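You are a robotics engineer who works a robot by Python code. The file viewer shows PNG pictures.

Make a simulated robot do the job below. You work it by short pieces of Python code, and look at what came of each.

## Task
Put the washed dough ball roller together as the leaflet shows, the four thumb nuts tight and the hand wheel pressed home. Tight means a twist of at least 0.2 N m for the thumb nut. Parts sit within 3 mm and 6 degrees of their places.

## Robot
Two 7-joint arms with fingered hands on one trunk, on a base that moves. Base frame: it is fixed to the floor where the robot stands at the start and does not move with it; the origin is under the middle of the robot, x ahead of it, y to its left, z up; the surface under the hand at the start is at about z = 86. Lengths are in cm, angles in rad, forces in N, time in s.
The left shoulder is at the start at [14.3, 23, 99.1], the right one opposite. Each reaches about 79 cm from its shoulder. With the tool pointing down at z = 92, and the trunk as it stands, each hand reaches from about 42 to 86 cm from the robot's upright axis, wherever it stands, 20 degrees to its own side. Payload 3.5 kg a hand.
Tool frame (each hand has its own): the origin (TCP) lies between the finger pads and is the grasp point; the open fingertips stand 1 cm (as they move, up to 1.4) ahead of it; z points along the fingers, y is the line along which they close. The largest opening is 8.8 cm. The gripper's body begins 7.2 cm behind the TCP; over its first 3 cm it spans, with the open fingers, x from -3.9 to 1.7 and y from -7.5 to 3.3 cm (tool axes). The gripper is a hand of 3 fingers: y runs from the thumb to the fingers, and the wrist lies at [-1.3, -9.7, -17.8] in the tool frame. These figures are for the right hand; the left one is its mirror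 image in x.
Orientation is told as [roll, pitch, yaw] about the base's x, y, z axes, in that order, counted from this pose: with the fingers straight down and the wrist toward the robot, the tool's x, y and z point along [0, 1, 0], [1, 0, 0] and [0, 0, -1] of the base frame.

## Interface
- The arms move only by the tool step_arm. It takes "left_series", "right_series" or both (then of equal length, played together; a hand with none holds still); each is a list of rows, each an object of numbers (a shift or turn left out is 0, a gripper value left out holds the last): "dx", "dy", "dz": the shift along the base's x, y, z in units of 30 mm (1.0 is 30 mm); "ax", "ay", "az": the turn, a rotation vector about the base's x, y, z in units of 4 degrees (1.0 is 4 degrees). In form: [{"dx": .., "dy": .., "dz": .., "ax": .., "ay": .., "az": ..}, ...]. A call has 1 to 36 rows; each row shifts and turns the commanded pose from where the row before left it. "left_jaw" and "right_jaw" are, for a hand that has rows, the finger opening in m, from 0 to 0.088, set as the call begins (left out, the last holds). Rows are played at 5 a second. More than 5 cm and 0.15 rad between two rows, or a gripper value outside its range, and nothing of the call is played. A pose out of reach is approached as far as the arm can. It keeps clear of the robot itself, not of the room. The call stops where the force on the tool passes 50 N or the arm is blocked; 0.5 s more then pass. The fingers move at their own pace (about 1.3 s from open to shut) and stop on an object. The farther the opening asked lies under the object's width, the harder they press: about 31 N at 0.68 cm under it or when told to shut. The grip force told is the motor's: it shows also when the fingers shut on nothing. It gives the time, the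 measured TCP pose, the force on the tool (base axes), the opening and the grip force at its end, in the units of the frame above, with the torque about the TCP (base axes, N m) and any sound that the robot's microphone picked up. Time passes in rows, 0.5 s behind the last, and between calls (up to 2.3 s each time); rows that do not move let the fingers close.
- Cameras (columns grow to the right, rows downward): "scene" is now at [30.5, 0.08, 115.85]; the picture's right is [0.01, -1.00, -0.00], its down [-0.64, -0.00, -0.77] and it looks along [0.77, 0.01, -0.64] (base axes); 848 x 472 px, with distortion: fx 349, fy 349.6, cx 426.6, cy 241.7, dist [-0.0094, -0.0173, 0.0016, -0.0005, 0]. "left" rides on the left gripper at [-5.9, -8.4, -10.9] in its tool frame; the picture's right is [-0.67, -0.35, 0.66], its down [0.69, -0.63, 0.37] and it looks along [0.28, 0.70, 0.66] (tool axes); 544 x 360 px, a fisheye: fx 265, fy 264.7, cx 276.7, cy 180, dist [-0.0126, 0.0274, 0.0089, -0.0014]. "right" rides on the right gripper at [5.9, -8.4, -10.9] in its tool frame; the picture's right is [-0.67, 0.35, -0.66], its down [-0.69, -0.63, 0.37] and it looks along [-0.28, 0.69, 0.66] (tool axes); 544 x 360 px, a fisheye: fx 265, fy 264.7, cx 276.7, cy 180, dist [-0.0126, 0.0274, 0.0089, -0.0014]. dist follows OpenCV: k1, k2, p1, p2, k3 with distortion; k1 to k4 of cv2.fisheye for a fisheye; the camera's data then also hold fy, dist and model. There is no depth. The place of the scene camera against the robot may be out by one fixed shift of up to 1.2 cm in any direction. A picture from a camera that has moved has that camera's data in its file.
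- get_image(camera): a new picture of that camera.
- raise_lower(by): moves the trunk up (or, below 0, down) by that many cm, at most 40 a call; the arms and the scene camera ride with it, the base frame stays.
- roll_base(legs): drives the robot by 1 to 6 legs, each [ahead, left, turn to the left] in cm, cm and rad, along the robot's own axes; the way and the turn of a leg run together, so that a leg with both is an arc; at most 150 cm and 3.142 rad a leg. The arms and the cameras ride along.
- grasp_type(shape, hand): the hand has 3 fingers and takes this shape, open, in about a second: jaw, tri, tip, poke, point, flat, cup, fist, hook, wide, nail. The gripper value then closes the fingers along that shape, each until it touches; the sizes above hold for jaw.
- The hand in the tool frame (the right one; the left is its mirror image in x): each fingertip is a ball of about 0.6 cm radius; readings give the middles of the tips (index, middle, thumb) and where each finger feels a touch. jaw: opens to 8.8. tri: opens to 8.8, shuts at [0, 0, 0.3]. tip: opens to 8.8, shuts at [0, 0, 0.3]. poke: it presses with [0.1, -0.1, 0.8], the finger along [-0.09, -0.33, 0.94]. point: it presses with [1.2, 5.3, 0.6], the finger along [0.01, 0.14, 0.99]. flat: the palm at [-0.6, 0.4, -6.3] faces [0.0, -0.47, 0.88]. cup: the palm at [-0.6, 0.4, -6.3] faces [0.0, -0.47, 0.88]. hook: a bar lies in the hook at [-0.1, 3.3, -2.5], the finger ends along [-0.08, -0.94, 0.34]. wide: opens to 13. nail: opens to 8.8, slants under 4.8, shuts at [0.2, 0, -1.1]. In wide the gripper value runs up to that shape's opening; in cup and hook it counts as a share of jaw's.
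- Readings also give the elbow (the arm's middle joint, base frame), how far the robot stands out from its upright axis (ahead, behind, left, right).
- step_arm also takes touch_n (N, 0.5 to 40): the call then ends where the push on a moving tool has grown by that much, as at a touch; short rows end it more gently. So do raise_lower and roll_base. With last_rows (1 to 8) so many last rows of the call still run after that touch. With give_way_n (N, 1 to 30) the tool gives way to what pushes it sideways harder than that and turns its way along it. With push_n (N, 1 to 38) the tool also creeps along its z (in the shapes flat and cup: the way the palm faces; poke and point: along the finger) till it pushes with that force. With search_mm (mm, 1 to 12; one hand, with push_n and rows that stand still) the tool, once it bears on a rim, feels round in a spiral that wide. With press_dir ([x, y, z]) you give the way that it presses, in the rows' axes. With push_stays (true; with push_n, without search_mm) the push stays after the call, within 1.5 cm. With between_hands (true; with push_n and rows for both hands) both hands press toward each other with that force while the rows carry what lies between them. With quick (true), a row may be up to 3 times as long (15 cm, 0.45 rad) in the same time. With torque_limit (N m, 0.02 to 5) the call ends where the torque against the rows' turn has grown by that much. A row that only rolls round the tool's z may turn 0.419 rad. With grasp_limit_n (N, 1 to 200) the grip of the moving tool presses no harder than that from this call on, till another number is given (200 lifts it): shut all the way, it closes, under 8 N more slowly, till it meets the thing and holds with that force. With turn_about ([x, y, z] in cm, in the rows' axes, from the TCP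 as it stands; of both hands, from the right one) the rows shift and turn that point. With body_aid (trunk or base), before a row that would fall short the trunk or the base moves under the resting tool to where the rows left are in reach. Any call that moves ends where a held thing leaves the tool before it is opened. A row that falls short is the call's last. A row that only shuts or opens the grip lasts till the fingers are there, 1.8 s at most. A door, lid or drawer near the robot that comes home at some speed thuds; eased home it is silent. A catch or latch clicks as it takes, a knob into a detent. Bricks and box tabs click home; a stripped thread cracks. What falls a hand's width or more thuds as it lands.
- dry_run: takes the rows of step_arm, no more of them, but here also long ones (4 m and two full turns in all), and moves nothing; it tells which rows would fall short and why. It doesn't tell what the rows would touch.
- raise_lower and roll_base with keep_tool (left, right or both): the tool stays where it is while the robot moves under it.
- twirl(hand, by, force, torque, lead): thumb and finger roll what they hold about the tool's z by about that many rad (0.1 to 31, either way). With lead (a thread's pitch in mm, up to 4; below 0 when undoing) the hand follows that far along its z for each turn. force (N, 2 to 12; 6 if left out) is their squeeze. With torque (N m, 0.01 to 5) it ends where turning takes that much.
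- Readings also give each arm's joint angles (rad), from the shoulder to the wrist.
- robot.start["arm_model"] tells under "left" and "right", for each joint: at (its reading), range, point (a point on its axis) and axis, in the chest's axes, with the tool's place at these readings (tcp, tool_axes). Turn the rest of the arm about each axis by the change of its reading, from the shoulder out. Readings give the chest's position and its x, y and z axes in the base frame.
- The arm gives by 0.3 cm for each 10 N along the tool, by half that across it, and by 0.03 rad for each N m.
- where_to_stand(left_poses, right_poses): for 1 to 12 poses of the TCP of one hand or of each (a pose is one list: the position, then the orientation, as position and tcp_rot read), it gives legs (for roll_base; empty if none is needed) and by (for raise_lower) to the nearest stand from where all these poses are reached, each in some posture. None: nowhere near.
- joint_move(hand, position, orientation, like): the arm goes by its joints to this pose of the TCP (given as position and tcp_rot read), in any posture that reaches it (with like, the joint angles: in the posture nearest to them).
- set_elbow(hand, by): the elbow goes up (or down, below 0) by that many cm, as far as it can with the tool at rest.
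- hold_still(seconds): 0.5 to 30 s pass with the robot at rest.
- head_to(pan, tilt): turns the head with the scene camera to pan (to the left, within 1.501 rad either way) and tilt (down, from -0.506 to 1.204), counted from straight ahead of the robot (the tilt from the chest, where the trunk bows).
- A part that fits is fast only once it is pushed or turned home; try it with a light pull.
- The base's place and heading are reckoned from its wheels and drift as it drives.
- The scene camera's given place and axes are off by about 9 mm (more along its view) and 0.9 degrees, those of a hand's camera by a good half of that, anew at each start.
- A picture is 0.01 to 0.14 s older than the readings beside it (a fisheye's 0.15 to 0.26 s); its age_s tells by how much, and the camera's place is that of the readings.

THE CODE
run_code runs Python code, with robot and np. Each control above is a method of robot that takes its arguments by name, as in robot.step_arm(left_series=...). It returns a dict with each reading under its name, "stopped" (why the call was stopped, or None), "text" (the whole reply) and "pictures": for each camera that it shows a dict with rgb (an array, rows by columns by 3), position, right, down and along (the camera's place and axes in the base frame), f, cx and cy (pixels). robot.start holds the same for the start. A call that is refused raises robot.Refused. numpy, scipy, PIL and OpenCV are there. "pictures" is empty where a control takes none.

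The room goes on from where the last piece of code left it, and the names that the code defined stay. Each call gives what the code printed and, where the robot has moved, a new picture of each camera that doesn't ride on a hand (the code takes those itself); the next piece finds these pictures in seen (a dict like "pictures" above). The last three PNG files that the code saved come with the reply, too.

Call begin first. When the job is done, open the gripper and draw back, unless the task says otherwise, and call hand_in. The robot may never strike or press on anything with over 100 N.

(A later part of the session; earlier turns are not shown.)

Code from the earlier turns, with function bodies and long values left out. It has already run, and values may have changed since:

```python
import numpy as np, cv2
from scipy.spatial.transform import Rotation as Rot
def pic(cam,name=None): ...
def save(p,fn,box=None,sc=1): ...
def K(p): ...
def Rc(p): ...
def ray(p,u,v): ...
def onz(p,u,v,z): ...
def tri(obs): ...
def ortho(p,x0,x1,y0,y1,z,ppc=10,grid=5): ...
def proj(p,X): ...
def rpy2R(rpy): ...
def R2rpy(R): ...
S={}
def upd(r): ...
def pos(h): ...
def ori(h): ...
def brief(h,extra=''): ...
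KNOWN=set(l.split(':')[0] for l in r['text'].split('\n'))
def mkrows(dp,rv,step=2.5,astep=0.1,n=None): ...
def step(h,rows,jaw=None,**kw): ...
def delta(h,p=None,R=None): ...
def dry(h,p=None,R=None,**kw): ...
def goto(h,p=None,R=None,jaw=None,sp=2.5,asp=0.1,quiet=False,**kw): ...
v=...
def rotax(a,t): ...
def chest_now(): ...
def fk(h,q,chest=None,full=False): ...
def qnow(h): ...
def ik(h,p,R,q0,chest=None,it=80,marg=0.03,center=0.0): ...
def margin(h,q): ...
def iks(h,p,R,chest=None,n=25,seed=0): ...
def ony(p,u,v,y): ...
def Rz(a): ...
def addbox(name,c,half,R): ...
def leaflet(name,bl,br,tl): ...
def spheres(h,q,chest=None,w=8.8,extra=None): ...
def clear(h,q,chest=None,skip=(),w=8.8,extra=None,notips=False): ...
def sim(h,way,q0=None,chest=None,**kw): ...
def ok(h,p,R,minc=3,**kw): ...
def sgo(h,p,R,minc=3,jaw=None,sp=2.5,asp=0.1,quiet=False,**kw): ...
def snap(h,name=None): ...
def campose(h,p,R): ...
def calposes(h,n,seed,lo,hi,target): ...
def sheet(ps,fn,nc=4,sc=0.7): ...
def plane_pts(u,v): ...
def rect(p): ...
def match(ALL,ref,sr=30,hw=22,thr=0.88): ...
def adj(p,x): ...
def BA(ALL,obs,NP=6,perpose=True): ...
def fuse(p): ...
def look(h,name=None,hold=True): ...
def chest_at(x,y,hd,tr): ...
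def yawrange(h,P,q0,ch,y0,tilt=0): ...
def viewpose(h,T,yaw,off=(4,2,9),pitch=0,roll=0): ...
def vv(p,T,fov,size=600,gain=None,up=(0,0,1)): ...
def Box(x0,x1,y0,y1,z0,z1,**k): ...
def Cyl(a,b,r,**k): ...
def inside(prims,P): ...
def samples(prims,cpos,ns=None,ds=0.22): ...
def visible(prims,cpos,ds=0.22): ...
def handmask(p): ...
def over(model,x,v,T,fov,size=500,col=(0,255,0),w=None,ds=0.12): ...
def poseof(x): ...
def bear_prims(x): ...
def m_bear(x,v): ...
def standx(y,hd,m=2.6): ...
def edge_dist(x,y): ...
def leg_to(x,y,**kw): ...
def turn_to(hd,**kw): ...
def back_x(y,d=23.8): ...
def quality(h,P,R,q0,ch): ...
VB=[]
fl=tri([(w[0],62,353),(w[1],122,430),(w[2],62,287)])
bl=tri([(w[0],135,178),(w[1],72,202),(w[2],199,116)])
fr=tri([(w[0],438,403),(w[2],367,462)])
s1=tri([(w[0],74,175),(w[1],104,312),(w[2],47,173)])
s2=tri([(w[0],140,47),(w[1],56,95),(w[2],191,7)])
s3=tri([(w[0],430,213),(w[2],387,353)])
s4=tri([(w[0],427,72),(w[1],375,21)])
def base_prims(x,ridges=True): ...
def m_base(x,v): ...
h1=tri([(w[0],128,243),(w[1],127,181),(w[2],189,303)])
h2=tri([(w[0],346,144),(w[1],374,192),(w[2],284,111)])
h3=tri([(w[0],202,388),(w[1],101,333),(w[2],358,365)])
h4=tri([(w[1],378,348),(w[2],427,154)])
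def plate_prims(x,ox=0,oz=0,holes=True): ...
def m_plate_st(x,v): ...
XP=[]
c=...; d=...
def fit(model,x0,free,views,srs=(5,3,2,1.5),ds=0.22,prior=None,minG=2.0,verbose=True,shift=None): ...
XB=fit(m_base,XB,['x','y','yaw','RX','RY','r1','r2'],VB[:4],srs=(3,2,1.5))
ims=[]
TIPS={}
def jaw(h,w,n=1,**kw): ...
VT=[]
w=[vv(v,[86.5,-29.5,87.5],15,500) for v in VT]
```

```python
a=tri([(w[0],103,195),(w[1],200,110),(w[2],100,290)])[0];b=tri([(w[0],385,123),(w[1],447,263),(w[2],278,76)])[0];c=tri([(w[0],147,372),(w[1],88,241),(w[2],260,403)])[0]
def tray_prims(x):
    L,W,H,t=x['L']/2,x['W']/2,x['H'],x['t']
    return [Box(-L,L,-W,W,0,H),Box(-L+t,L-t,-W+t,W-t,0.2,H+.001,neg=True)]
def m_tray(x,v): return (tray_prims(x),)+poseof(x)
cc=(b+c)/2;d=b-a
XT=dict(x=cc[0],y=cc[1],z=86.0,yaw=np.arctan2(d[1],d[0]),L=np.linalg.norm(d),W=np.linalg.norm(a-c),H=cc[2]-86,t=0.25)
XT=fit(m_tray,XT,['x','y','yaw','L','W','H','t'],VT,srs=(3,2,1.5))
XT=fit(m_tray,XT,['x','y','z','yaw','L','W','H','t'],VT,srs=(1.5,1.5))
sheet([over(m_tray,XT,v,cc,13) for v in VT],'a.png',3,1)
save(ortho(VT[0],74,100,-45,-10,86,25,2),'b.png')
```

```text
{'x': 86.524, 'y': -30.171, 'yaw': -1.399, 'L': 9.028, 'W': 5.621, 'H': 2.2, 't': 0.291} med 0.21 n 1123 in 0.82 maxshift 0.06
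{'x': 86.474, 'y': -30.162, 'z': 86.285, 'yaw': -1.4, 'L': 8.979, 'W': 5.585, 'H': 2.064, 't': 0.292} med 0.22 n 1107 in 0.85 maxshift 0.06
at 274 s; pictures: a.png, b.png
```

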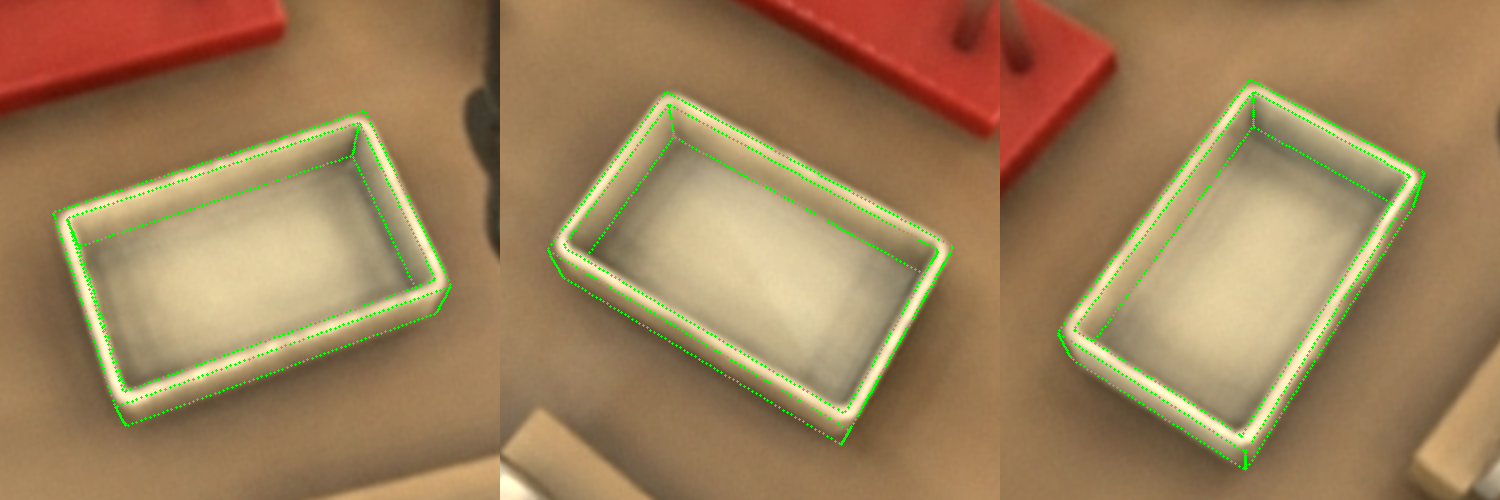

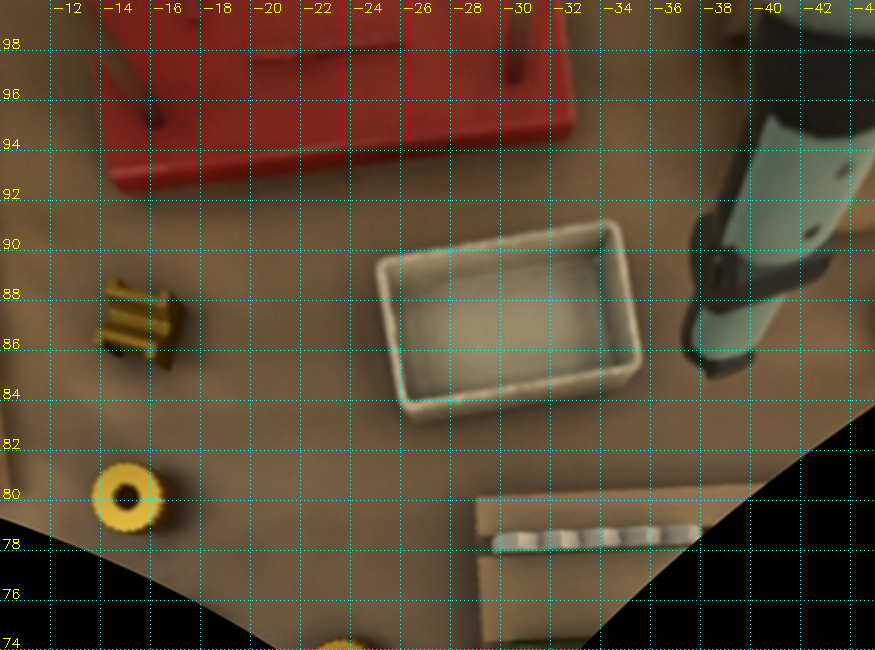

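```python
CUR={}
_look=look
def look(h,name=None,hold=True):
    p=_look(h,name,hold)
    if h!='scene': CUR[h]=(p['tcp'].copy(),p['Rt'].copy())
    return p
def cur(h):
    if h in CUR and np.linalg.norm(CUR[h][0]-pos(h))<0.45 and Rot.from_matrix(CUR[h][1]@ori(h).T).magnitude()<0.02: return CUR[h]
    CUR[h]=(pos(h),ori(h)); return CUR[h]
def mv(h,p=None,R=None,d=None,jaw=None,sp=1.5,asp=0.08,quiet=False,**kw):
    p0,Ra=cur(h)
    if d is not None: p=p0+np.array(d,float)
    p=p0 if p is None else np.array(p,float)
    R=Ra if R is None else (rpy2R(R) if np.array(R).shape==(3,) else R)
    rows=mkrows(p-p0,Rot.from_matrix(R@Ra.T).as_rotvec(),sp,asp)
    while rows:
        r=step(h,rows[:36],jaw,**kw); rows=rows[36:]
        if r['stopped']: break
    if r['stopped']: CUR.pop(h,None)
    else: CUR[h]=(p,R)
    if not quiet or r['stopped']: brief(h)
    return r
def smv(h,p,R=None,minc=2,skip=(),extra=None,notips=False,**kw):
    R=cur(h)[1] if R is None else (rpy2R(R) if np.array(R).shape==(3,) else R)
    o,res,t=ok(h,p,R,minc,skip=skip,extra=extra,w=S[h+'_gripper_width'],notips=notips)
    if not o: raise RuntimeError('not moved: %s %s'%(res,t))
    return mv(h,p,R,**kw)
def grip(h,f,w=0):
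    r=step(h,[{}],jaw=w,grasp_limit_n=f); upd(robot.hold_still(seconds=0.7)); brief(h); print('   tips',S[h+'_fingertips']); return r
KNOWN|={'left_mean force','right_mean force',"left joints allow a turn about the tool's z of","right joints allow a turn about the tool's z of"}
def yawR(y): return rpy2R([0,0,y])
H='right'
smv(H,[XT['x'],XT['y'],96],yawR(XT['yaw']+np.pi/2),jaw=7.2,sp=2.5)
smv(H,[XT['x'],XT['y'],91.5],yawR(XT['yaw']+np.pi/2),minc=0.5)
v=look(H)
XT=fit(m_tray,XT,['x','y','z','yaw'],[v],srs=(3,2,1.5))
sheet([over(m_tray,XT,v,[XT['x'],XT['y'],88],14,600)],'a.png',1,1); print(v['tcp'],R2rpy(v['Rt']))
```

```text
Traceback (most recent call last):
  File "code42", line 34, in <module>
    smv(H,[XT['x'],XT['y'],96],yawR(XT['yaw']+np.pi/2),jaw=7.2,sp=2.5)
    ~~~^^^^^^^^^^^^^^^^^^^^^^^^^^^^^^^^^^^^^^^^^^^^^^^^^^^^^^^^^^^^^^^
  File "code42", line 27, in smv
    if not o: raise RuntimeError('not moved: %s %s'%(res,t))
              ^^^^^^^^^^^^^^^^^^^^^^^^^^^^^^^^^^^^^^^^^^^^^^
RuntimeError: not moved: ((1.3, 'rack2', 'tip'), np.float64(0.0), np.float64(0.34)) every row is in reach
at 274 s; pictures: scene
```

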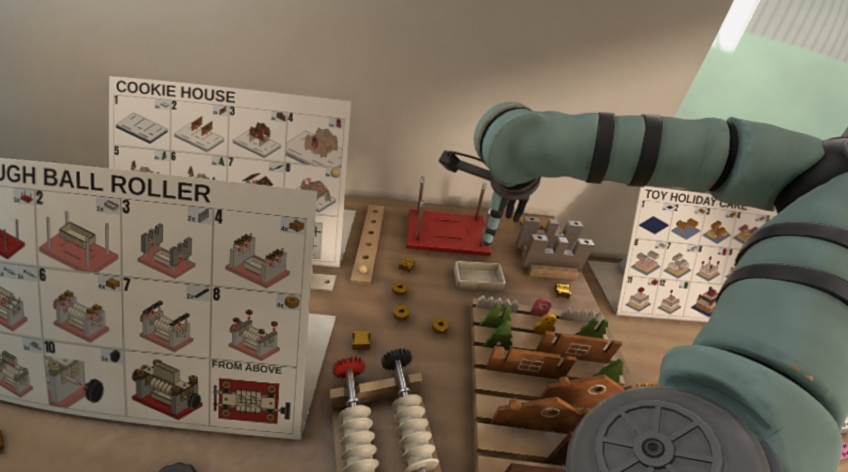

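```python
s=look('scene','sw')
def onx(p,u,v,x):
    d=ray(p,u,v); o=np.array(p['position']); return o+d*(x-o[0])/d[0]
for n,uv,x in [('fence',(497,298),78.4),('door',(541,298),78.6),('tree',(497,306),74.3),('tree2',(503,325),70.3),('wall',(600,336),70.8),('wall2',(545,352),66.3),('gable',(575,381),62.5)]: print(n,onx(s,*uv,x).round(1))
addbox('rack',[61,-41.5,91],[10.5,12.3,5.2],Rz(0.03)); addbox('rack2',[74.3,-41.5,89.5],[1,12.3,4.2],Rz(0.03)); addbox('rack3',[78.7,-41.5,88.5],[0.6,12.3,3],Rz(0.03)); addbox('rack0',[65.3,-41.5,87],[15.3,12.5,1],Rz(0.03))
addbox('base',[99.7,-23.1,91.4],[6.7,9,5.8],Rz(0.124))
smv(H,[XT['x'],XT['y'],96],yawR(XT['yaw']+np.pi/2),jaw=7.2,sp=2.5,minc=1)
smv(H,[XT['x'],XT['y'],91.5],yawR(XT['yaw']+np.pi/2),minc=0.5)
v=look(H)
XT=fit(m_tray,XT,['x','y','z','yaw'],[v],srs=(3,2,1.5))
sheet([over(m_tray,XT,v,[XT['x'],XT['y'],88],14,600)],'a.png',1,1); print(v['tcp'],R2rpy(v['Rt']))
```

```text
fence [ 78.4 -32.8  90.1]
door [ 78.6 -39.9  91.7]
tree [ 74.3 -32.1  92.5]
tree2 [ 70.3 -32.8  93. ]
wall [ 70.8 -47.   93.8]
wall2 [ 66.3 -38.2  93.7]
gable [ 62.5 -41.5  93.9]
 right p [86.46, -30.12, 95.98] r [-0.003, 0.012, 0.175] F [-0.2, 0.3, -0.3] T [0.0, -0.02, 0.0] w 7.25 g 0.0 stop: None
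 right p [86.46, -30.13, 91.67] r [-0.003, 0.012, 0.173] F [0.2, -0.5, -0.1] T [-0.07, -0.04, 0.01] w 7.25 g 0.1 stop: None
{'x': 86.494, 'y': -30.136, 'z': 86.212, 'yaw': -1.4} med 0.31 n 265 in 0.79 
[ 86.4455 -30.1736  91.6065] [-0.003   0.0115  0.173 ]
at 278 s; pictures: scene, a.png
```

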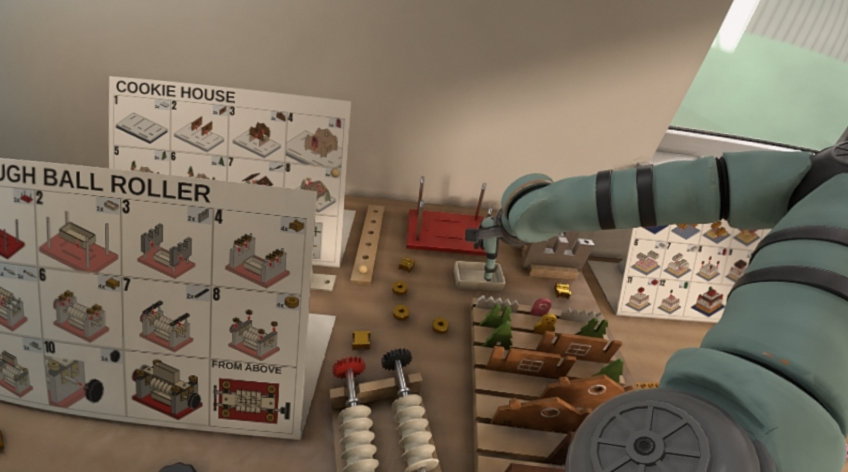

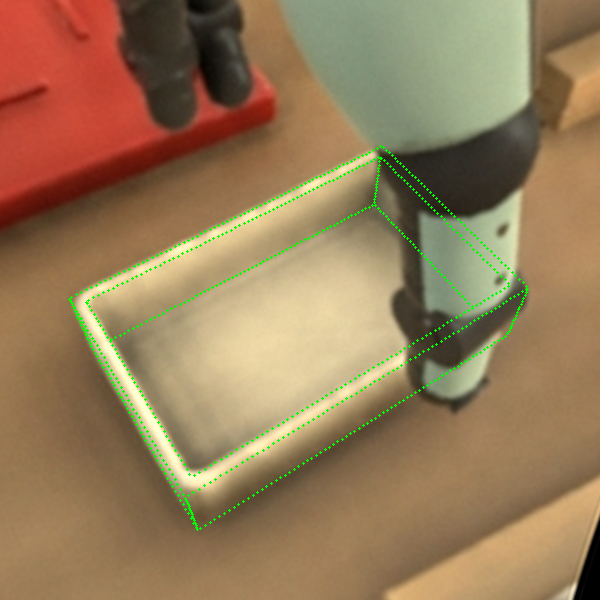

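```python
def m_held(primf):
    def m(x,v):
        R=Rot.from_rotvec([x['a'],x['b'],x['c']]).as_matrix()@x['R0']
        return primf(x),v['Rt']@R,v['tcp']+v['Rt']@np.array([x['tx'],x['ty'],x['tz']])
    return m
def held_init(x,h,pose=None):
    p,R=cur(h); Ro,t=pose if pose is not None else poseof(x); y=dict(x); y['R0']=R.T@Ro; y['tx'],y['ty'],y['tz']=(t-p)@R; y['a']=y['b']=y['c']=0.; return y
def held_T(x): return Rot.from_rotvec([x['a'],x['b'],x['c']]).as_matrix()@x['R0'],np.array([x['tx'],x['ty'],x['tz']])
def tool_for(xh,Ro,to):
    Rh,th=held_T(xh); R=Ro@Rh.T; return np.array(to)-R@th,R
HF=['tx','ty','tz','a','b','c']; HP=dict(tx=.3,ty=.15,tz=.2,a=.05,b=.08,c=.04)
mv(H,[XT['x'],XT['y'],87.8],yawR(XT['yaw']+np.pi/2),sp=0.8,touch_n=4)
HT=held_init(XT,H)
grip(H,10)
mv(H,d=[0,0,4],sp=0.8)
v=look(H); print(S['right_mean force'])
HT=fit(m_held(tray_prims),HT,HF,[v],srs=(4,2,1.5),prior=HP); print(HT['_sd'])
sheet([over(m_held(tray_prims),HT,v,v['tcp'],14,600)],'a.png',1,1)
```

```text
right p [86.58, -30.11, 87.77] r [0.002, -0.001, 0.168] F [0.8, 0.4, -0.6] T [-0.01, 0.0, 0.01] w 7.25 g 0.2 stop: None
 right p [86.58, -30.09, 87.76] r [0.002, -0.001, 0.168] F [-0.3, 0.3, -0.1] T [-0.02, 0.01, -0.03] w 5.1 g 9.8 stop: None
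   >> right_touch: [[0.63, 2.52, 0.34], [-0.64, 2.49, 0.33], [0.02, -3.12, 0.33]]
   tips [[0.71, 2.9, 0.3], [-0.72, 2.89, 0.26], [0.03, -3.51, 0.26]]
 right p [86.5, -30.24, 91.69] r [0.002, -0.001, 0.168] F [-0.6, -0.5, -0.5] T [-0.03, -0.02, -0.02] w 5.09 g 9.7 stop: None
   >> right_touch: [[0.71, 2.47, 0.28], [-0.64, 2.47, 0.28], [-0.11, -3.14, 0.3]]
[-0.11, 0.16, -0.35]
{'tx': -0.035, 'ty': -0.107, 'tz': 1.504, 'a': -0.008, 'b': -0.033, 'c': 0.02} med 0.53 n 163 in 0.56 
{'tx': 0.012, 'ty': 0.022, 'tz': 0.028, 'a': 0.006, 'b': 0.006, 'c': 0.003}
at 284 s; pictures: scene, a.png
```

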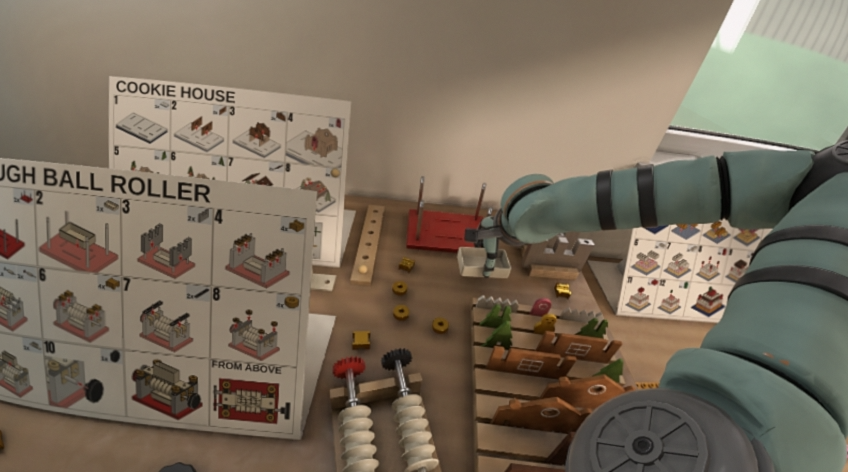

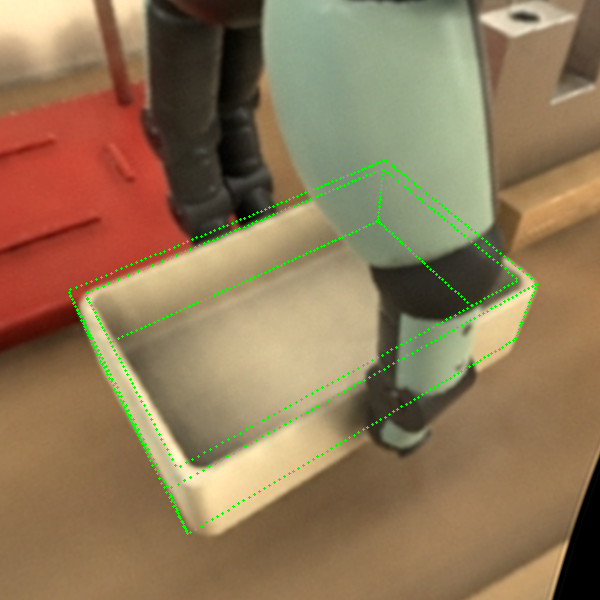

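```python
def mfit(model,x0,free,views,starts,**kw):
    best=None
    for st in starts:
        x=dict(x0)
        for k,d in st.items(): x[k]+=d
        try: y=fit(model,x,free,views,verbose=False,**kw)
        except Exception as e: continue
        sc=y['_in']*np.sqrt(y['_n'])
        if best is None or sc>best[0]: best=(sc,y)
    y=best[1]; print({k:round(y[k],3) for k in free},'med %.2f n %d in %.2f'%(y['_med'],y['_n'],y['_in'])); return y
HT=mfit(m_held(tray_prims),HT,HF,[v],[dict(ty=-0.2,a=a_) for a_ in(-.2,-.1,0,.1,.2)],srs=(6,4,2,1.5))
sheet([over(m_held(tray_prims),HT,v,v['tcp'],14,600)],'a.png',1,1)
```

```text
{'tx': -0.045, 'ty': -0.389, 'tz': 1.525, 'a': 0.006, 'b': 0.01, 'c': -0.013} med 0.18 n 205 in 0.80
at 284 s; pictures: a.png
```

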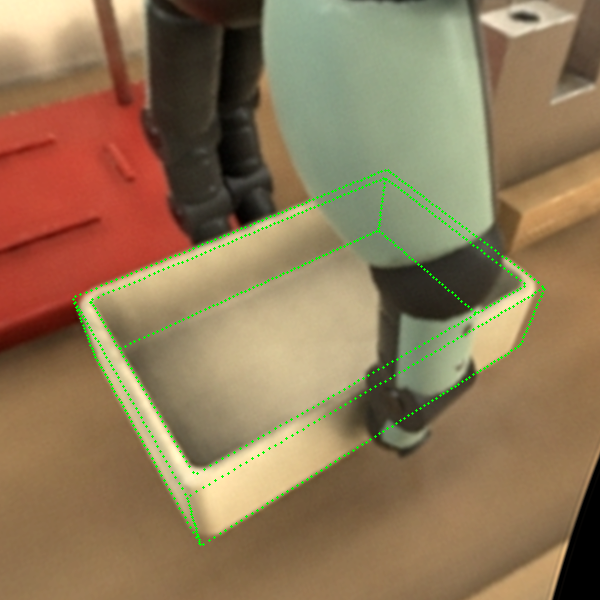

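```python
def M2W(P): R,t=poseof(XB); return np.array(P,float)@R.T+t
def W2M(P): R,t=poseof(XB); return (np.array(P,float)-t)@R
STAGE=set()
def setobs():
    R,t=poseof(XB)
    addbox('base',M2W([0,0,0.5]),[9,6.7,0.6],R)
    for sx in(-1,1):
        for sy in(-1,1): addbox('stud%d%d'%(sx,sy),M2W([sx*6.8,sy*4.8,5.5]),[0.4,0.4,5.3],R)
        if sx in STAGE: addbox('pl%d'%sx,M2W([sx*6.8,0,5]),[0.8,6.15,4.2],R)
setobs()
def m_base2(x,v): return (base_prims(x,False),)+poseof(x)
def with_held_mask(v,primf,xh,grow=3):
    prims,R,t=m_held(primf)(xh,v); m=handmask(v).astype('u1')
    for q in prims:
        if q.get('neg'): continue
        P=samples([dict(q,occ=0)],(v['position']-t)@R,None,0.3)[0]@R.T+t; uv=proj(v,P)
        hull=cv2.convexHull(np.round(uv).astype('i4')); cv2.fillPoly(m,[hull],0); cv2.polylines(m,[hull],True,0,2*grow)
    return dict(v,mask=m>0)
RM=poseof(XB)[0]
smv(H,cur(H)[0]*[1,1,0]+[0,0,101],minc=0.5,sp=2)
P,R=tool_for(HT,RM,M2W([0,0,XB['BT']]))
smv(H,[P[0],P[1],101],R,sp=2)
smv(H,P+[0,0,2.0],R,minc=0.5)
v=look(H)
HT=fit(m_held(tray_prims),HT,HF,[v],srs=(2,1.5))
XB1=fit(m_base,XB,['x','y','z','yaw'],[with_held_mask(v,tray_prims,HT)],srs=(4,2,1.5))
w=over(m_base,XB1,v,M2W([-1,0,2]),22,800); w=over(m_held(tray_prims),HT,v,None,22,w=w,col=(0,0,255)); save(w,'a.png')
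print(XB['x'],XB['y'],XB['z'],XB['yaw'])
```

```text
right p [86.71, -30.09, 101.09] r [0.002, -0.003, 0.168] F [0.1, -0.5, 0.5] T [-0.01, 0.0, 0.02] w 5.03 g 9.9 stop: None
   >> right_touch: [[0.74, 2.47, 0.38], [-0.82, 2.54, 0.33], [0.0, -3.1, 0.38]]
 right p [100.38, -23.17, 101.04] r [-0.012, -0.011, 0.112] F [0.1, 0.3, -0.6] T [-0.01, 0.02, 0.01] w 5.03 g 10.5 stop: None
   >> right_touch: [[0.77, 2.5, 0.4], [-0.85, 2.53, 0.26], [0.03, -3.04, 0.32]]
 right p [100.19, -23.03, 90.8] r [-0.012, -0.011, 0.112] F [1.1, 0.2, 0.1] T [0.0, 0.0, 0.02] w 5.09 g 9.9 stop: None
   >> right_touch: [[0.72, 2.51, 0.32], [-0.88, 2.55, 0.31], [-0.02, -3.03, 0.35]]
{'tx': -0.068, 'ty': -0.376, 'tz': 1.543, 'a': 0.007, 'b': 0.001, 'c': -0.009} med 0.22 n 201 in 0.83 
{'x': 99.657, 'y': -23.156, 'z': 86.453, 'yaw': -1.447} med 0.30 n 482 in 0.74 
99.69672222482156 -23.092644780888556 86.37611234956226 -1.4466026513366754
at 290 s; pictures: scene, a.png
```

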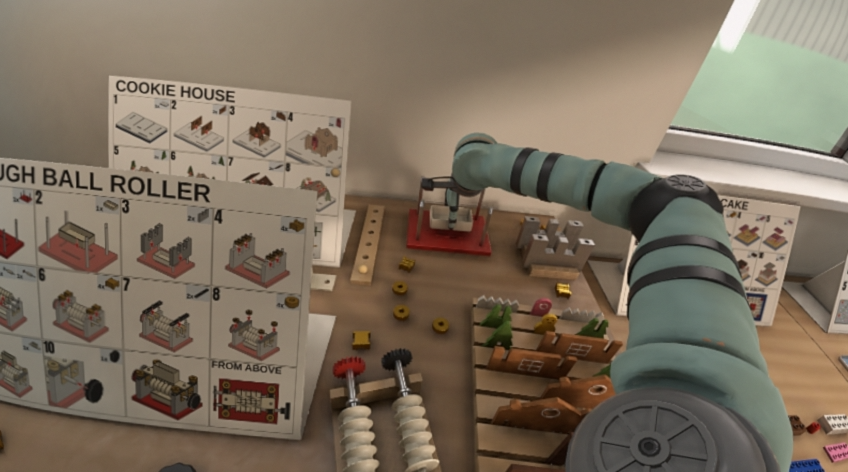

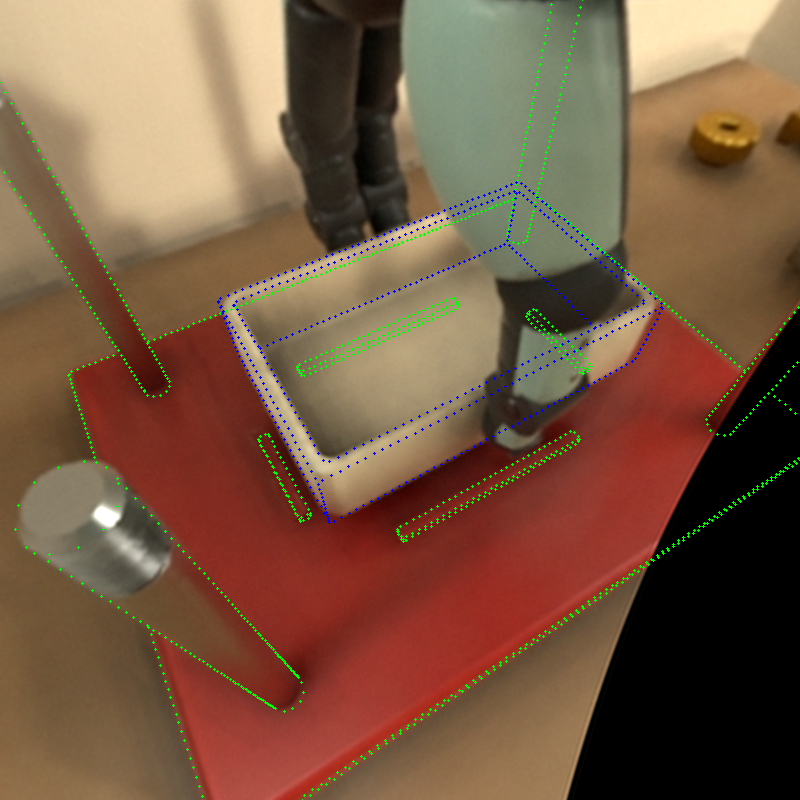

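```python
XB=XB1
P,R=tool_for(HT,poseof(XB)[0],M2W([0,0,XB['BT']]))
mv(H,P+[0,0,0.7],R,sp=0.5)
mv(H,P+[0,0,-0.5],R,sp=0.12,touch_n=2.5)
print('target',P)
v=look(H); print(S['right_mean force'])
HT=fit(m_held(tray_prims),HT,HF,[v],srs=(2,1.5))
XB1=fit(m_base2,XB,['x','y','z','yaw'],[with_held_mask(v,tray_prims,HT)],srs=(3,2,1.5))
def rel(xh,v,xb):
    Rh,th=held_T(xh);Rb,tb=poseof(xb); print('in machine frame',((v['tcp']+v['Rt']@th-tb)@Rb).round(2),Rot.from_matrix(Rb.T@v['Rt']@Rh).as_rotvec().round(3))
rel(HT,v,XB1)
save(vv(v,M2W([-1,-1,2]),14,700),'a.png')
```

```text
right p [100.0, -22.88, 89.66] r [0.001, -0.007, 0.112] F [0.5, 0.5, -0.1] T [0.02, -0.01, 0.03] w 5.09 g 10.2 stop: None
   >> right_touch: [[0.72, 2.48, 0.25], [-0.75, 2.53, 0.36], [-0.03, -3.11, 0.28]]
 right p [100.12, -22.95, 89.16] r [0.001, -0.007, 0.112] F [0.0, 0.2, 0.3] T [0.0, 0.01, -0.01] w 4.98 g 9.5 stop: stopped in row 6 (right hand): the force on the tool changed by as much as was asked; the commanded pose now lies on the row's line, as far along as the tool got
   >> right_touch: [[0.7, 2.54, 0.23], [-0.81, 2.55, 0.33], [0.06, -3.12, 0.17]] | stopped in row 6 (right hand): the force on the tool changed by as much as was asked; the commanded pose now lies on the row's line, as far along as the tool got
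target [100.0108 -23.045   88.9463]
[0.09, -0.46, 0.39]
{'tx': -0.086, 'ty': -0.364, 'tz': 1.501, 'a': 0.007, 'b': -0.001, 'c': -0.018} med 0.18 n 204 in 0.84 
{'x': 99.676, 'y': -23.109, 'z': 86.351, 'yaw': -1.444} med 0.26 n 364 in 0.74 
in machine frame [-0.05  0.02  1.3 ] [0.002 0.001 0.004]
at 293 s; pictures: scene, a.png
```

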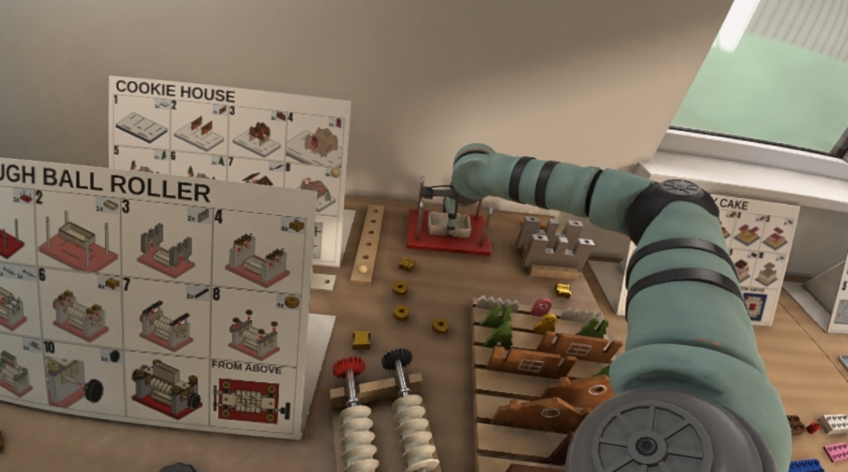

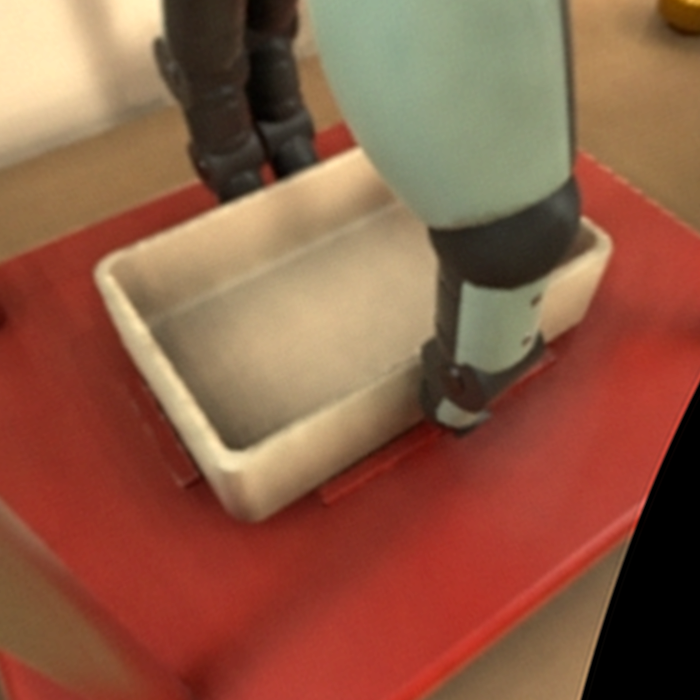

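```python
def brief(h,extra=''):
    print(extra,h[0],'p',S[h+'_position'],'r',S[h+'_tcp_rot'],'F',S[h+'_ft_force'],'T',S[h+'_ft_torque'],'w',S[h+'_gripper_width'],'g',S[h+'_gripper_force'],('STOP: '+S['stopped'].split(';')[0][:150]) if S.get('stopped') else '')
    ex=[l for l in S['text'].split('\n') if l.split(':')[0] not in KNOWN and not l.startswith('stopped')]
    if ex: print('   >>',' | '.join(ex))
KNOWN|={'right_touch','left_touch'}
def rowsM(pts,R=None):
    R=poseof(XB)[0] if R is None else R; pts=np.vstack([[0,0,0],pts]); d=np.diff(pts,axis=0)@R.T/3
    return [dict(dx=float(a[0]),dy=float(a[1]),dz=float(a[2])) for a in d]
r=step(H,[{}]*8,push_n=4); brief(H); print(S['right_mean force'])
```

```text
r p [100.12, -22.98, 89.12] r [0.001, -0.007, 0.112] F [-0.1, 0.0, 3.4] T [-0.01, 0.02, 0.01] w 5.01 g 9.9 
[0.29, 0.1, 3.0]
at 295 s; pictures: scene
```

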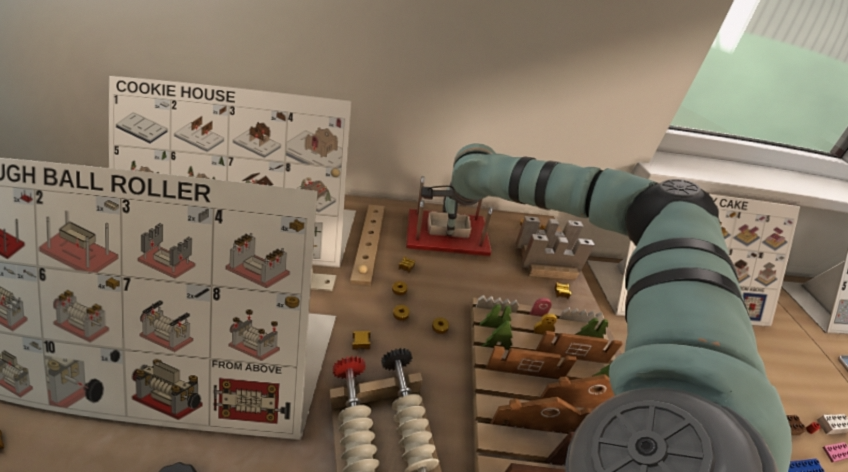

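```python
mv(H,d=[0,0,0.05],quiet=True)
jaw(H,7.0,n=3)
mv(H,d=[0,0,4],sp=1,quiet=True)
V=[look(H)]
smv(H,cur(H)[0]*[1,1,0]+[0,0,101],minc=0.5,quiet=True)
smv(H,[98,-27,101],yawR(0.9),minc=1,quiet=True); V.append(look(H))
smv(H,[94,-20,101],yawR(-0.6),minc=1,quiet=True); V.append(look(H))
x=dict(XT,x=XB['x'],y=XB['y'],z=87.55,yaw=XB['yaw'])
x=fit(m_tray,x,['x','y','z','yaw','rx','ry'] if False else ['x','y','z','yaw'],V,srs=(3,2,1.5))
XB1=fit(lambda x_,v:(base_prims(x_,False)+[Box(-4.5,4.5,-2.8,2.8,1,3.4,occ=1)],)+poseof(x_),XB,['x','y','z','yaw'],V,srs=(3,2,1.5))
sheet([vv(v,M2W([0,0,2]),14,500) for v in V],'a.png',3,1)
```

```text
{'x': 99.704, 'y': -23.065, 'z': 87.782, 'yaw': -1.441} med 0.25 n 1036 in 0.84 maxshift 0.06
{'x': 99.729, 'y': -23.067, 'z': 86.402, 'yaw': -1.445} med 0.30 n 1813 in 0.77 maxshift 0.07
at 308 s; pictures: scene, a.png
```

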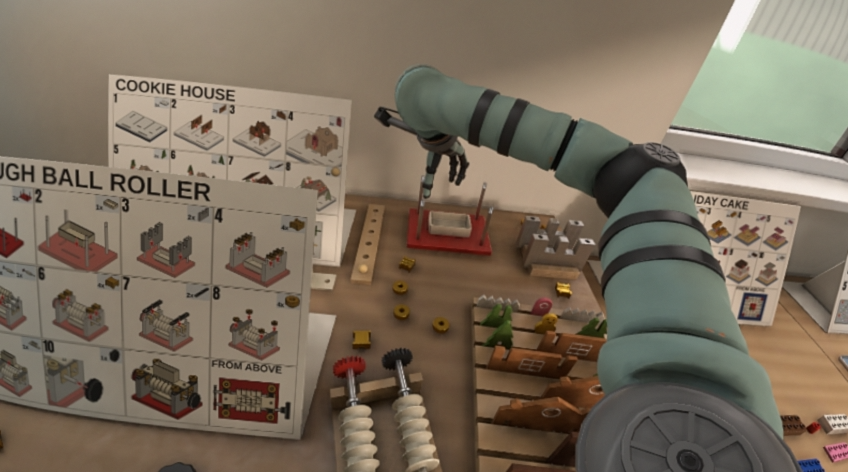

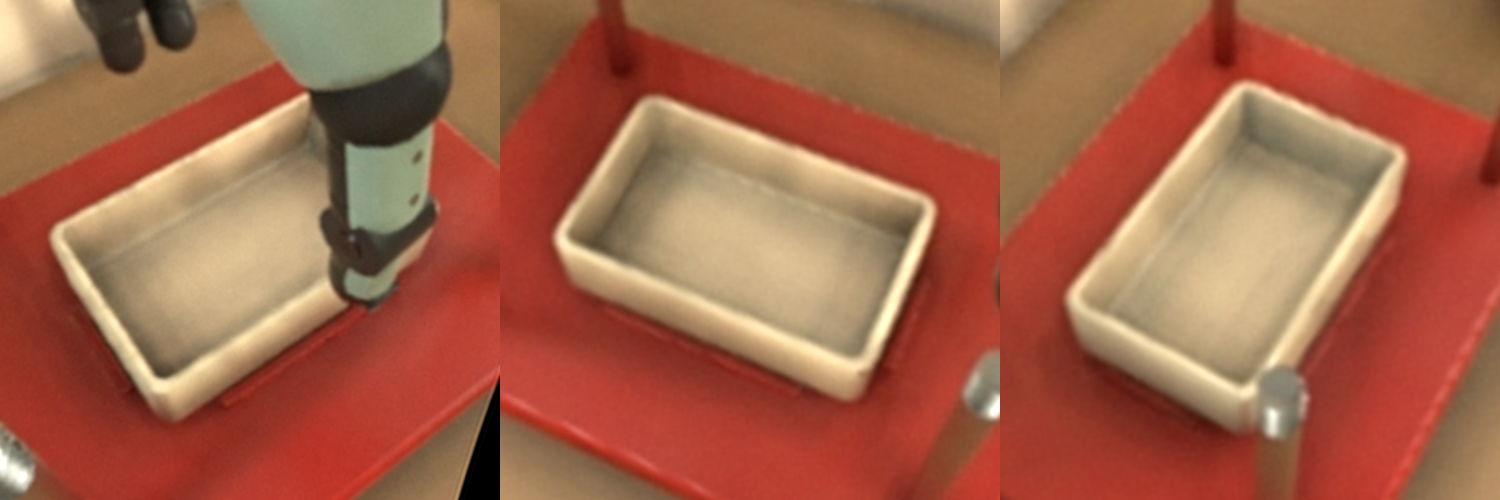

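```python
XB=XB1; setobs()
def probe(h,xy,z0,zmin,R=None,f=2.5):
    mv(h,[xy[0],xy[1],cur(h)[0][2]],R,quiet=True); mv(h,[xy[0],xy[1],z0],quiet=True,sp=1)
    rows=mkrows([0,0,zmin-z0],[0,0,0],0.15); r=step(h,rows[:36],touch_n=f); st=r['stopped']
    step(h,[{}]*6,push_n=3); CUR.pop(h,None); v=look(h); z=v['tcp'][2]; F=S[h+'_mean force']; t=S.get(h+'_touch')
    print('probe',np.round(xy,1),'z %.2f'%z,'fk %.2f'%fk(h,qnow(h))[0][2],F,t,bool(st)); return z
RY=yawR(XB['yaw']+np.pi/2)
smv(H,M2W([0,-3,15]),RY,jaw=0,quiet=True); jaw(H,0,grasp_limit_n=5); print(S['right_fingertips'])
for m,z0 in (([0,0],2.8),([0,-5.2],2.8),([0,-9],1.8),([4,-13],1.8)):
    p=M2W(m+[z0]); probe(H,p[:2],p[2],p[2]-1.8,RY); mv(H,[p[0],p[1],92.5],quiet=True)
```

```text
[[0.81, 0.14, 0.28], [-0.83, 0.24, 0.43], [-0.03, -0.65, 0.3]]
probe [ 99.7 -23.1] z 88.93 fk 89.09 [0.51, -0.45, 3.09] [[0.72, 2.5, 0.35], [-0.76, 2.5, 0.34], [-0.08, -3.19, 0.33]] True
probe [ 94.6 -23.7] z 88.52 fk 88.75 [-2.37, -0.85, 3.21] [None, [-0.66, 2.56, -1.45], None] True
probe [ 90.8 -24.2] z 87.09 fk 87.29 [0.54, -0.28, 2.34] [None, [-0.66, 2.56, -1.45], None] True
probe [ 87.3 -28.7] z 86.94 fk 87.18 [-0.53, 0.11, 2.08] [None, [-0.66, 2.56, -1.45], None] True
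at 343 s; pictures: scene
```

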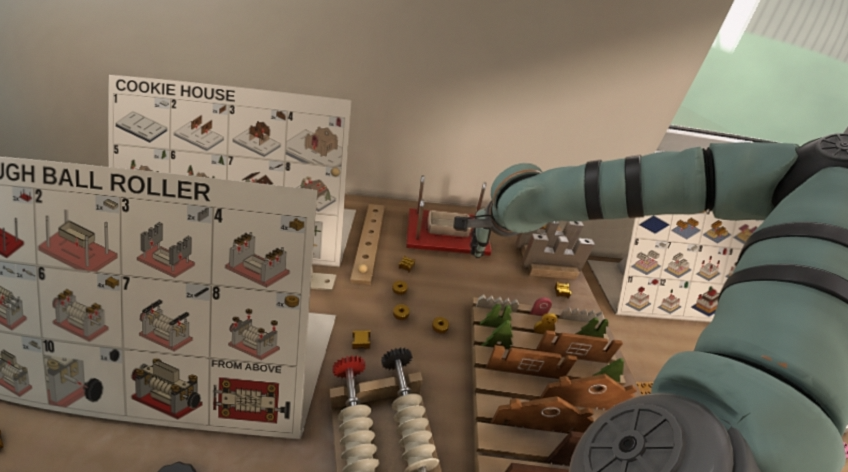

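```python
_upd=upd
def upd(r):
    for k in ('left_touch','right_touch'): S.pop(k,None)
    return _upd(r)
smv(H,M2W([0,-10,14]),RY,quiet=True,minc=0.5); smv(H,M2W([-7.2,0,14]),RY,quiet=True,minc=0.5)
p=M2W([-7.4,0,2.9]); probe(H,p[:2],p[2],p[2]-1.8,RY); mv(H,[p[0],p[1],101],quiet=True)
jaw(H,7,grasp_limit_n=10)
V=[]
smv(H,[94,-20,101],yawR(-0.6),minc=1,quiet=True); V.append(look(H))
smv(H,[95,-26,101],yawR(0.1),minc=1,quiet=True); V.append(look(H))
smv(H,[98,-27,101],yawR(0.9),minc=1,quiet=True); V.append(look(H))
x=dict(XT,x=XB['x'],y=XB['y'],z=87.7,yaw=XB['yaw'],rx=0,ry=0)
x=fit(m_tray,x,['x','y','z','yaw','rx','ry'],V,srs=(4,3,2,1.5))
XB1=fit(lambda x_,v:(base_prims(x_,False)+[Box(-4.5,4.5,-2.8,2.8,1,3.4,occ=1)],)+poseof(x_),XB,['x','y','z','yaw'],V,srs=(3,2,1.5))
sheet([vv(v,M2W([0,0,2]),14,500) for v in V],'a.png',3,1)
```

```text
probe [ 98.8 -15.7] z 88.67 fk 88.85 [0.63, -1.35, 2.42] None True
{'x': 99.786, 'y': -23.003, 'z': 87.844, 'yaw': -1.443, 'rx': 0.002, 'ry': 0.014} med 0.23 n 1154 in 0.85 maxshift 0.04
{'x': 99.705, 'y': -23.068, 'z': 86.419, 'yaw': -1.446} med 0.25 n 1988 in 0.78 maxshift 0.04
at 366 s; pictures: scene, a.png
```

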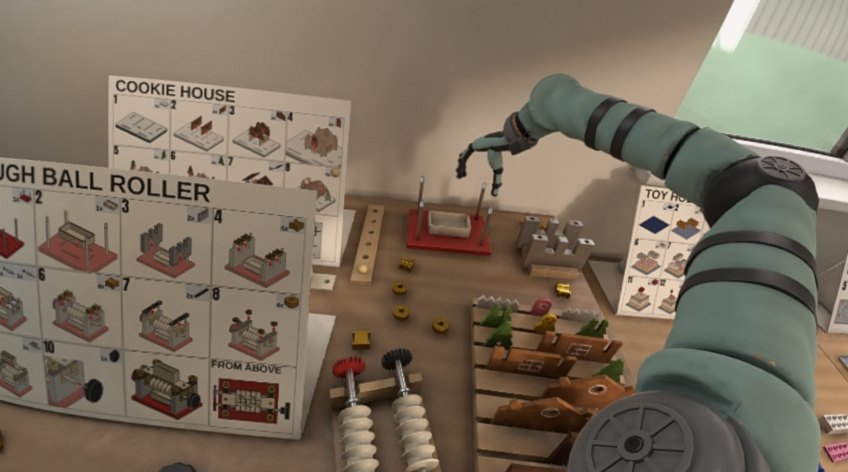

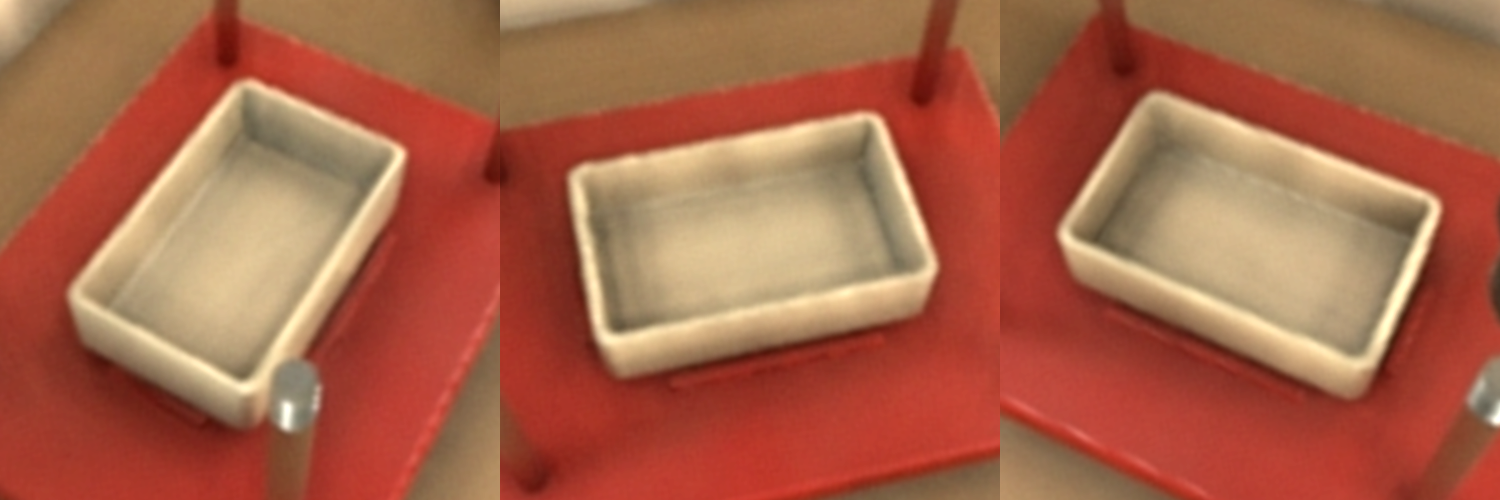

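```python
XB=XB1; setobs(); XB0=dict(XB)
def m_base3(x,v): return (base_prims(x,False)+[Box(-4.5,4.5,-2.8,2.8,1,3.5,occ=1)],)+poseof(x)
s0=M2W([6.78,-4.78,0])
smv(H,[s0[0],s0[1],101],yawR(-0.3),jaw=3.5,minc=1,quiet=True)
mv(H,[s0[0],s0[1],93.6],sp=0.8,touch_n=3)
grip(H,12); print(S.get('right_touch'),S['right_mean force'])
v=look(H); save(vv(v,v['tcp'],14,500),'a.png')
```

```text
r p [95.72, -30.59, 93.53] r [-0.005, -0.004, -0.303] F [-0.2, -1.0, -0.1] T [-0.01, -0.02, 0.04] w 3.31 g 0.0 
 r p [95.51, -30.37, 93.49] r [-0.007, 0.0, -0.3] F [-4.7, 2.2, 0.5] T [-0.06, 0.03, -0.01] w 0.01 g 11.9 
   tips [[0.76, -0.31, 0.22], [-0.84, 0.12, 0.09], [-0.07, -0.38, 0.19]]
[[0.48, 0.36, -1.71], None, [0.02, -0.13, 0.24]] [-3.61, 2.68, 0.1]
at 376 s; pictures: scene, a.png
```

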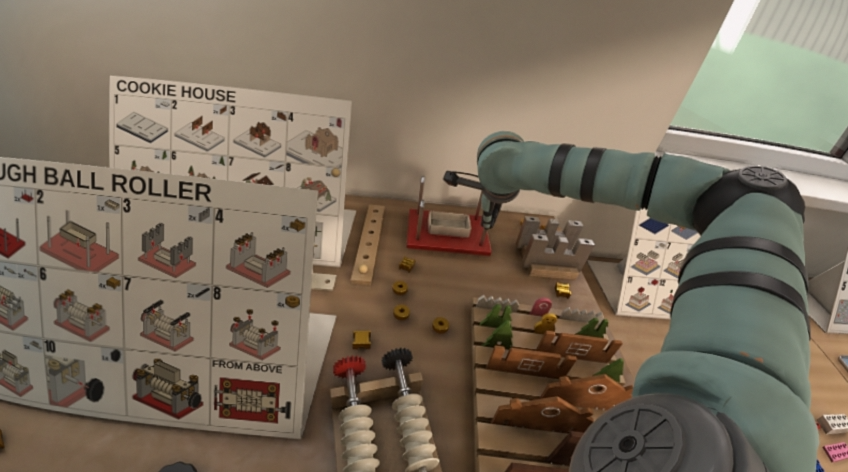

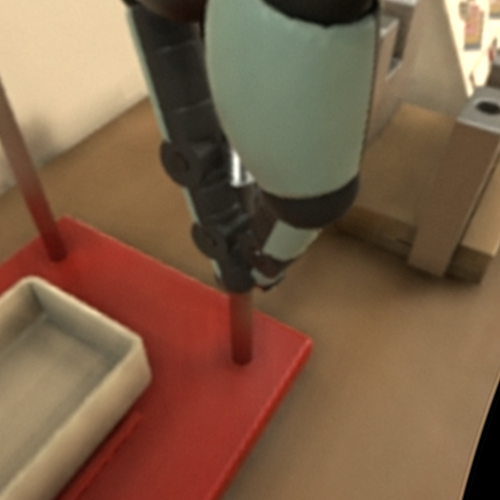

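```python
jaw(H,3.5,n=4); CUR.pop(H,None); mv(H,[s0[0],s0[1],101],sp=1,touch_n=4)
upd(robot.grasp_type(shape='jaw',hand=H)); jaw(H,3.5)
v=look(H); XB=fit(m_base3,XB,['x','y','z','yaw'],[v],srs=(3,2,1.5)); s0=M2W([6.78,-4.78,0])
R=yawR(-0.3); P=np.array([s0[0],s0[1],93.6])-R@[-0.2,0,0]
mv(H,P+[0,0,5],R,quiet=True); mv(H,P,sp=0.8,touch_n=3)
grip(H,8,w=0.3); print(S.get('right_touch'),S['right_mean force'])
```

```text
r p [95.88, -30.47, 101.27] r [-0.007, 0.0, -0.3] F [0.0, -0.1, 0.9] T [0.01, 0.0, 0.01] w 3.53 g 0.2 
{'x': 99.766, 'y': -23.138, 'z': 86.449, 'yaw': -1.443} med 0.18 n 750 in 0.85 
 r p [96.22, -30.14, 93.44] r [0.007, -0.005, -0.303] F [-0.6, 0.0, 0.3] T [-0.04, 0.03, -0.02] w 3.42 g 0.0 
 r p [95.99, -30.04, 93.4] r [0.004, -0.004, -0.3] F [-2.1, 3.0, 0.4] T [-0.02, 0.0, 0.02] w 0.47 g 8.1 
   tips [[0.54, 0.17, 0.05], [-0.89, 0.57, 0.11], [0.21, -0.58, 0.22]]
[[-0.03, 0.09, 0.12], [-0.79, 0.32, 0.23], [-0.01, -0.33, 0.23]] [-3.19, 2.51, 0.34]
at 391 s; pictures: scene
```

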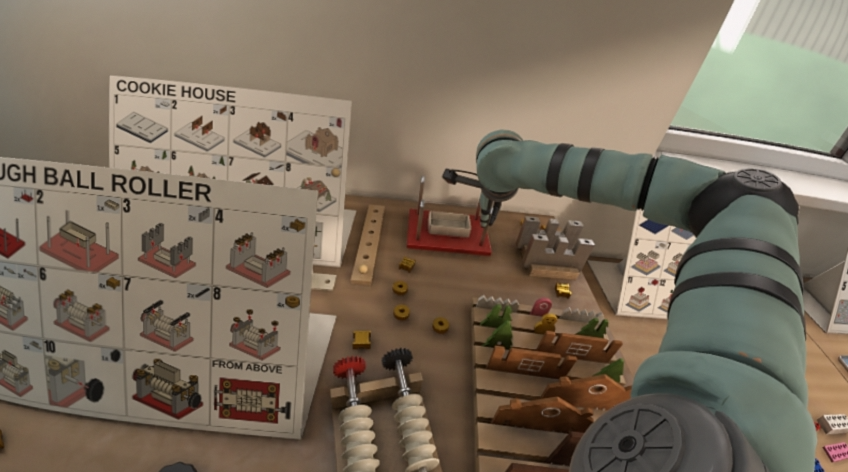

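```python
CUR.pop(H,None)
for i in range(4):
    r=mv(H,d=[-0.45,0.2,0],sp=0.12,touch_n=15); print('   ',S['right_fingertips'],S.get('right_touch'))
    if r['stopped']: break
v=look(H)
XB=mfit(m_base3,XB,['x','y','z','yaw'],[v],[dict(),dict(x=-0.5,y=0.1,yaw=-0.04),dict(x=-1,y=0.1,yaw=-0.08)],srs=(8,4,2,1.5))
save(over(m_base3,XB,v,M2W([2,0,3]),20,600),'a.png')
```

```text
r p [95.77, -30.02, 93.55] r [0.004, -0.006, -0.3] F [3.0, 1.5, 0.2] T [-0.03, 0.01, 0.03] w 0.32 g 4.3 
    [[0.38, 0.37, 0.23], [-0.94, 0.8, 0.28], [0.05, -0.53, 0.16]] [[0.07, 0.46, 0.23], [-0.63, 0.45, 0.32], [-0.07, -0.01, 0.2]]
 r p [95.43, -30.07, 93.56] r [0.003, -0.004, -0.3] F [2.3, -1.4, 0.1] T [-0.01, 0.02, 0.01] w 0.39 g 0.1 STOP: stopped in row 5 (right hand): the held thing left the tool
    [[0.48, 0.8, 0.29], [-0.98, 0.93, 0.38], [-0.03, -0.81, 0.28]] [[0.1, 0.77, 0.33], [-0.59, 0.74, 0.38], None]
{'x': 99.695, 'y': -23.132, 'z': 86.361, 'yaw': -1.445} med 0.23 n 605 in 0.88
at 394 s; pictures: scene, a.png
```

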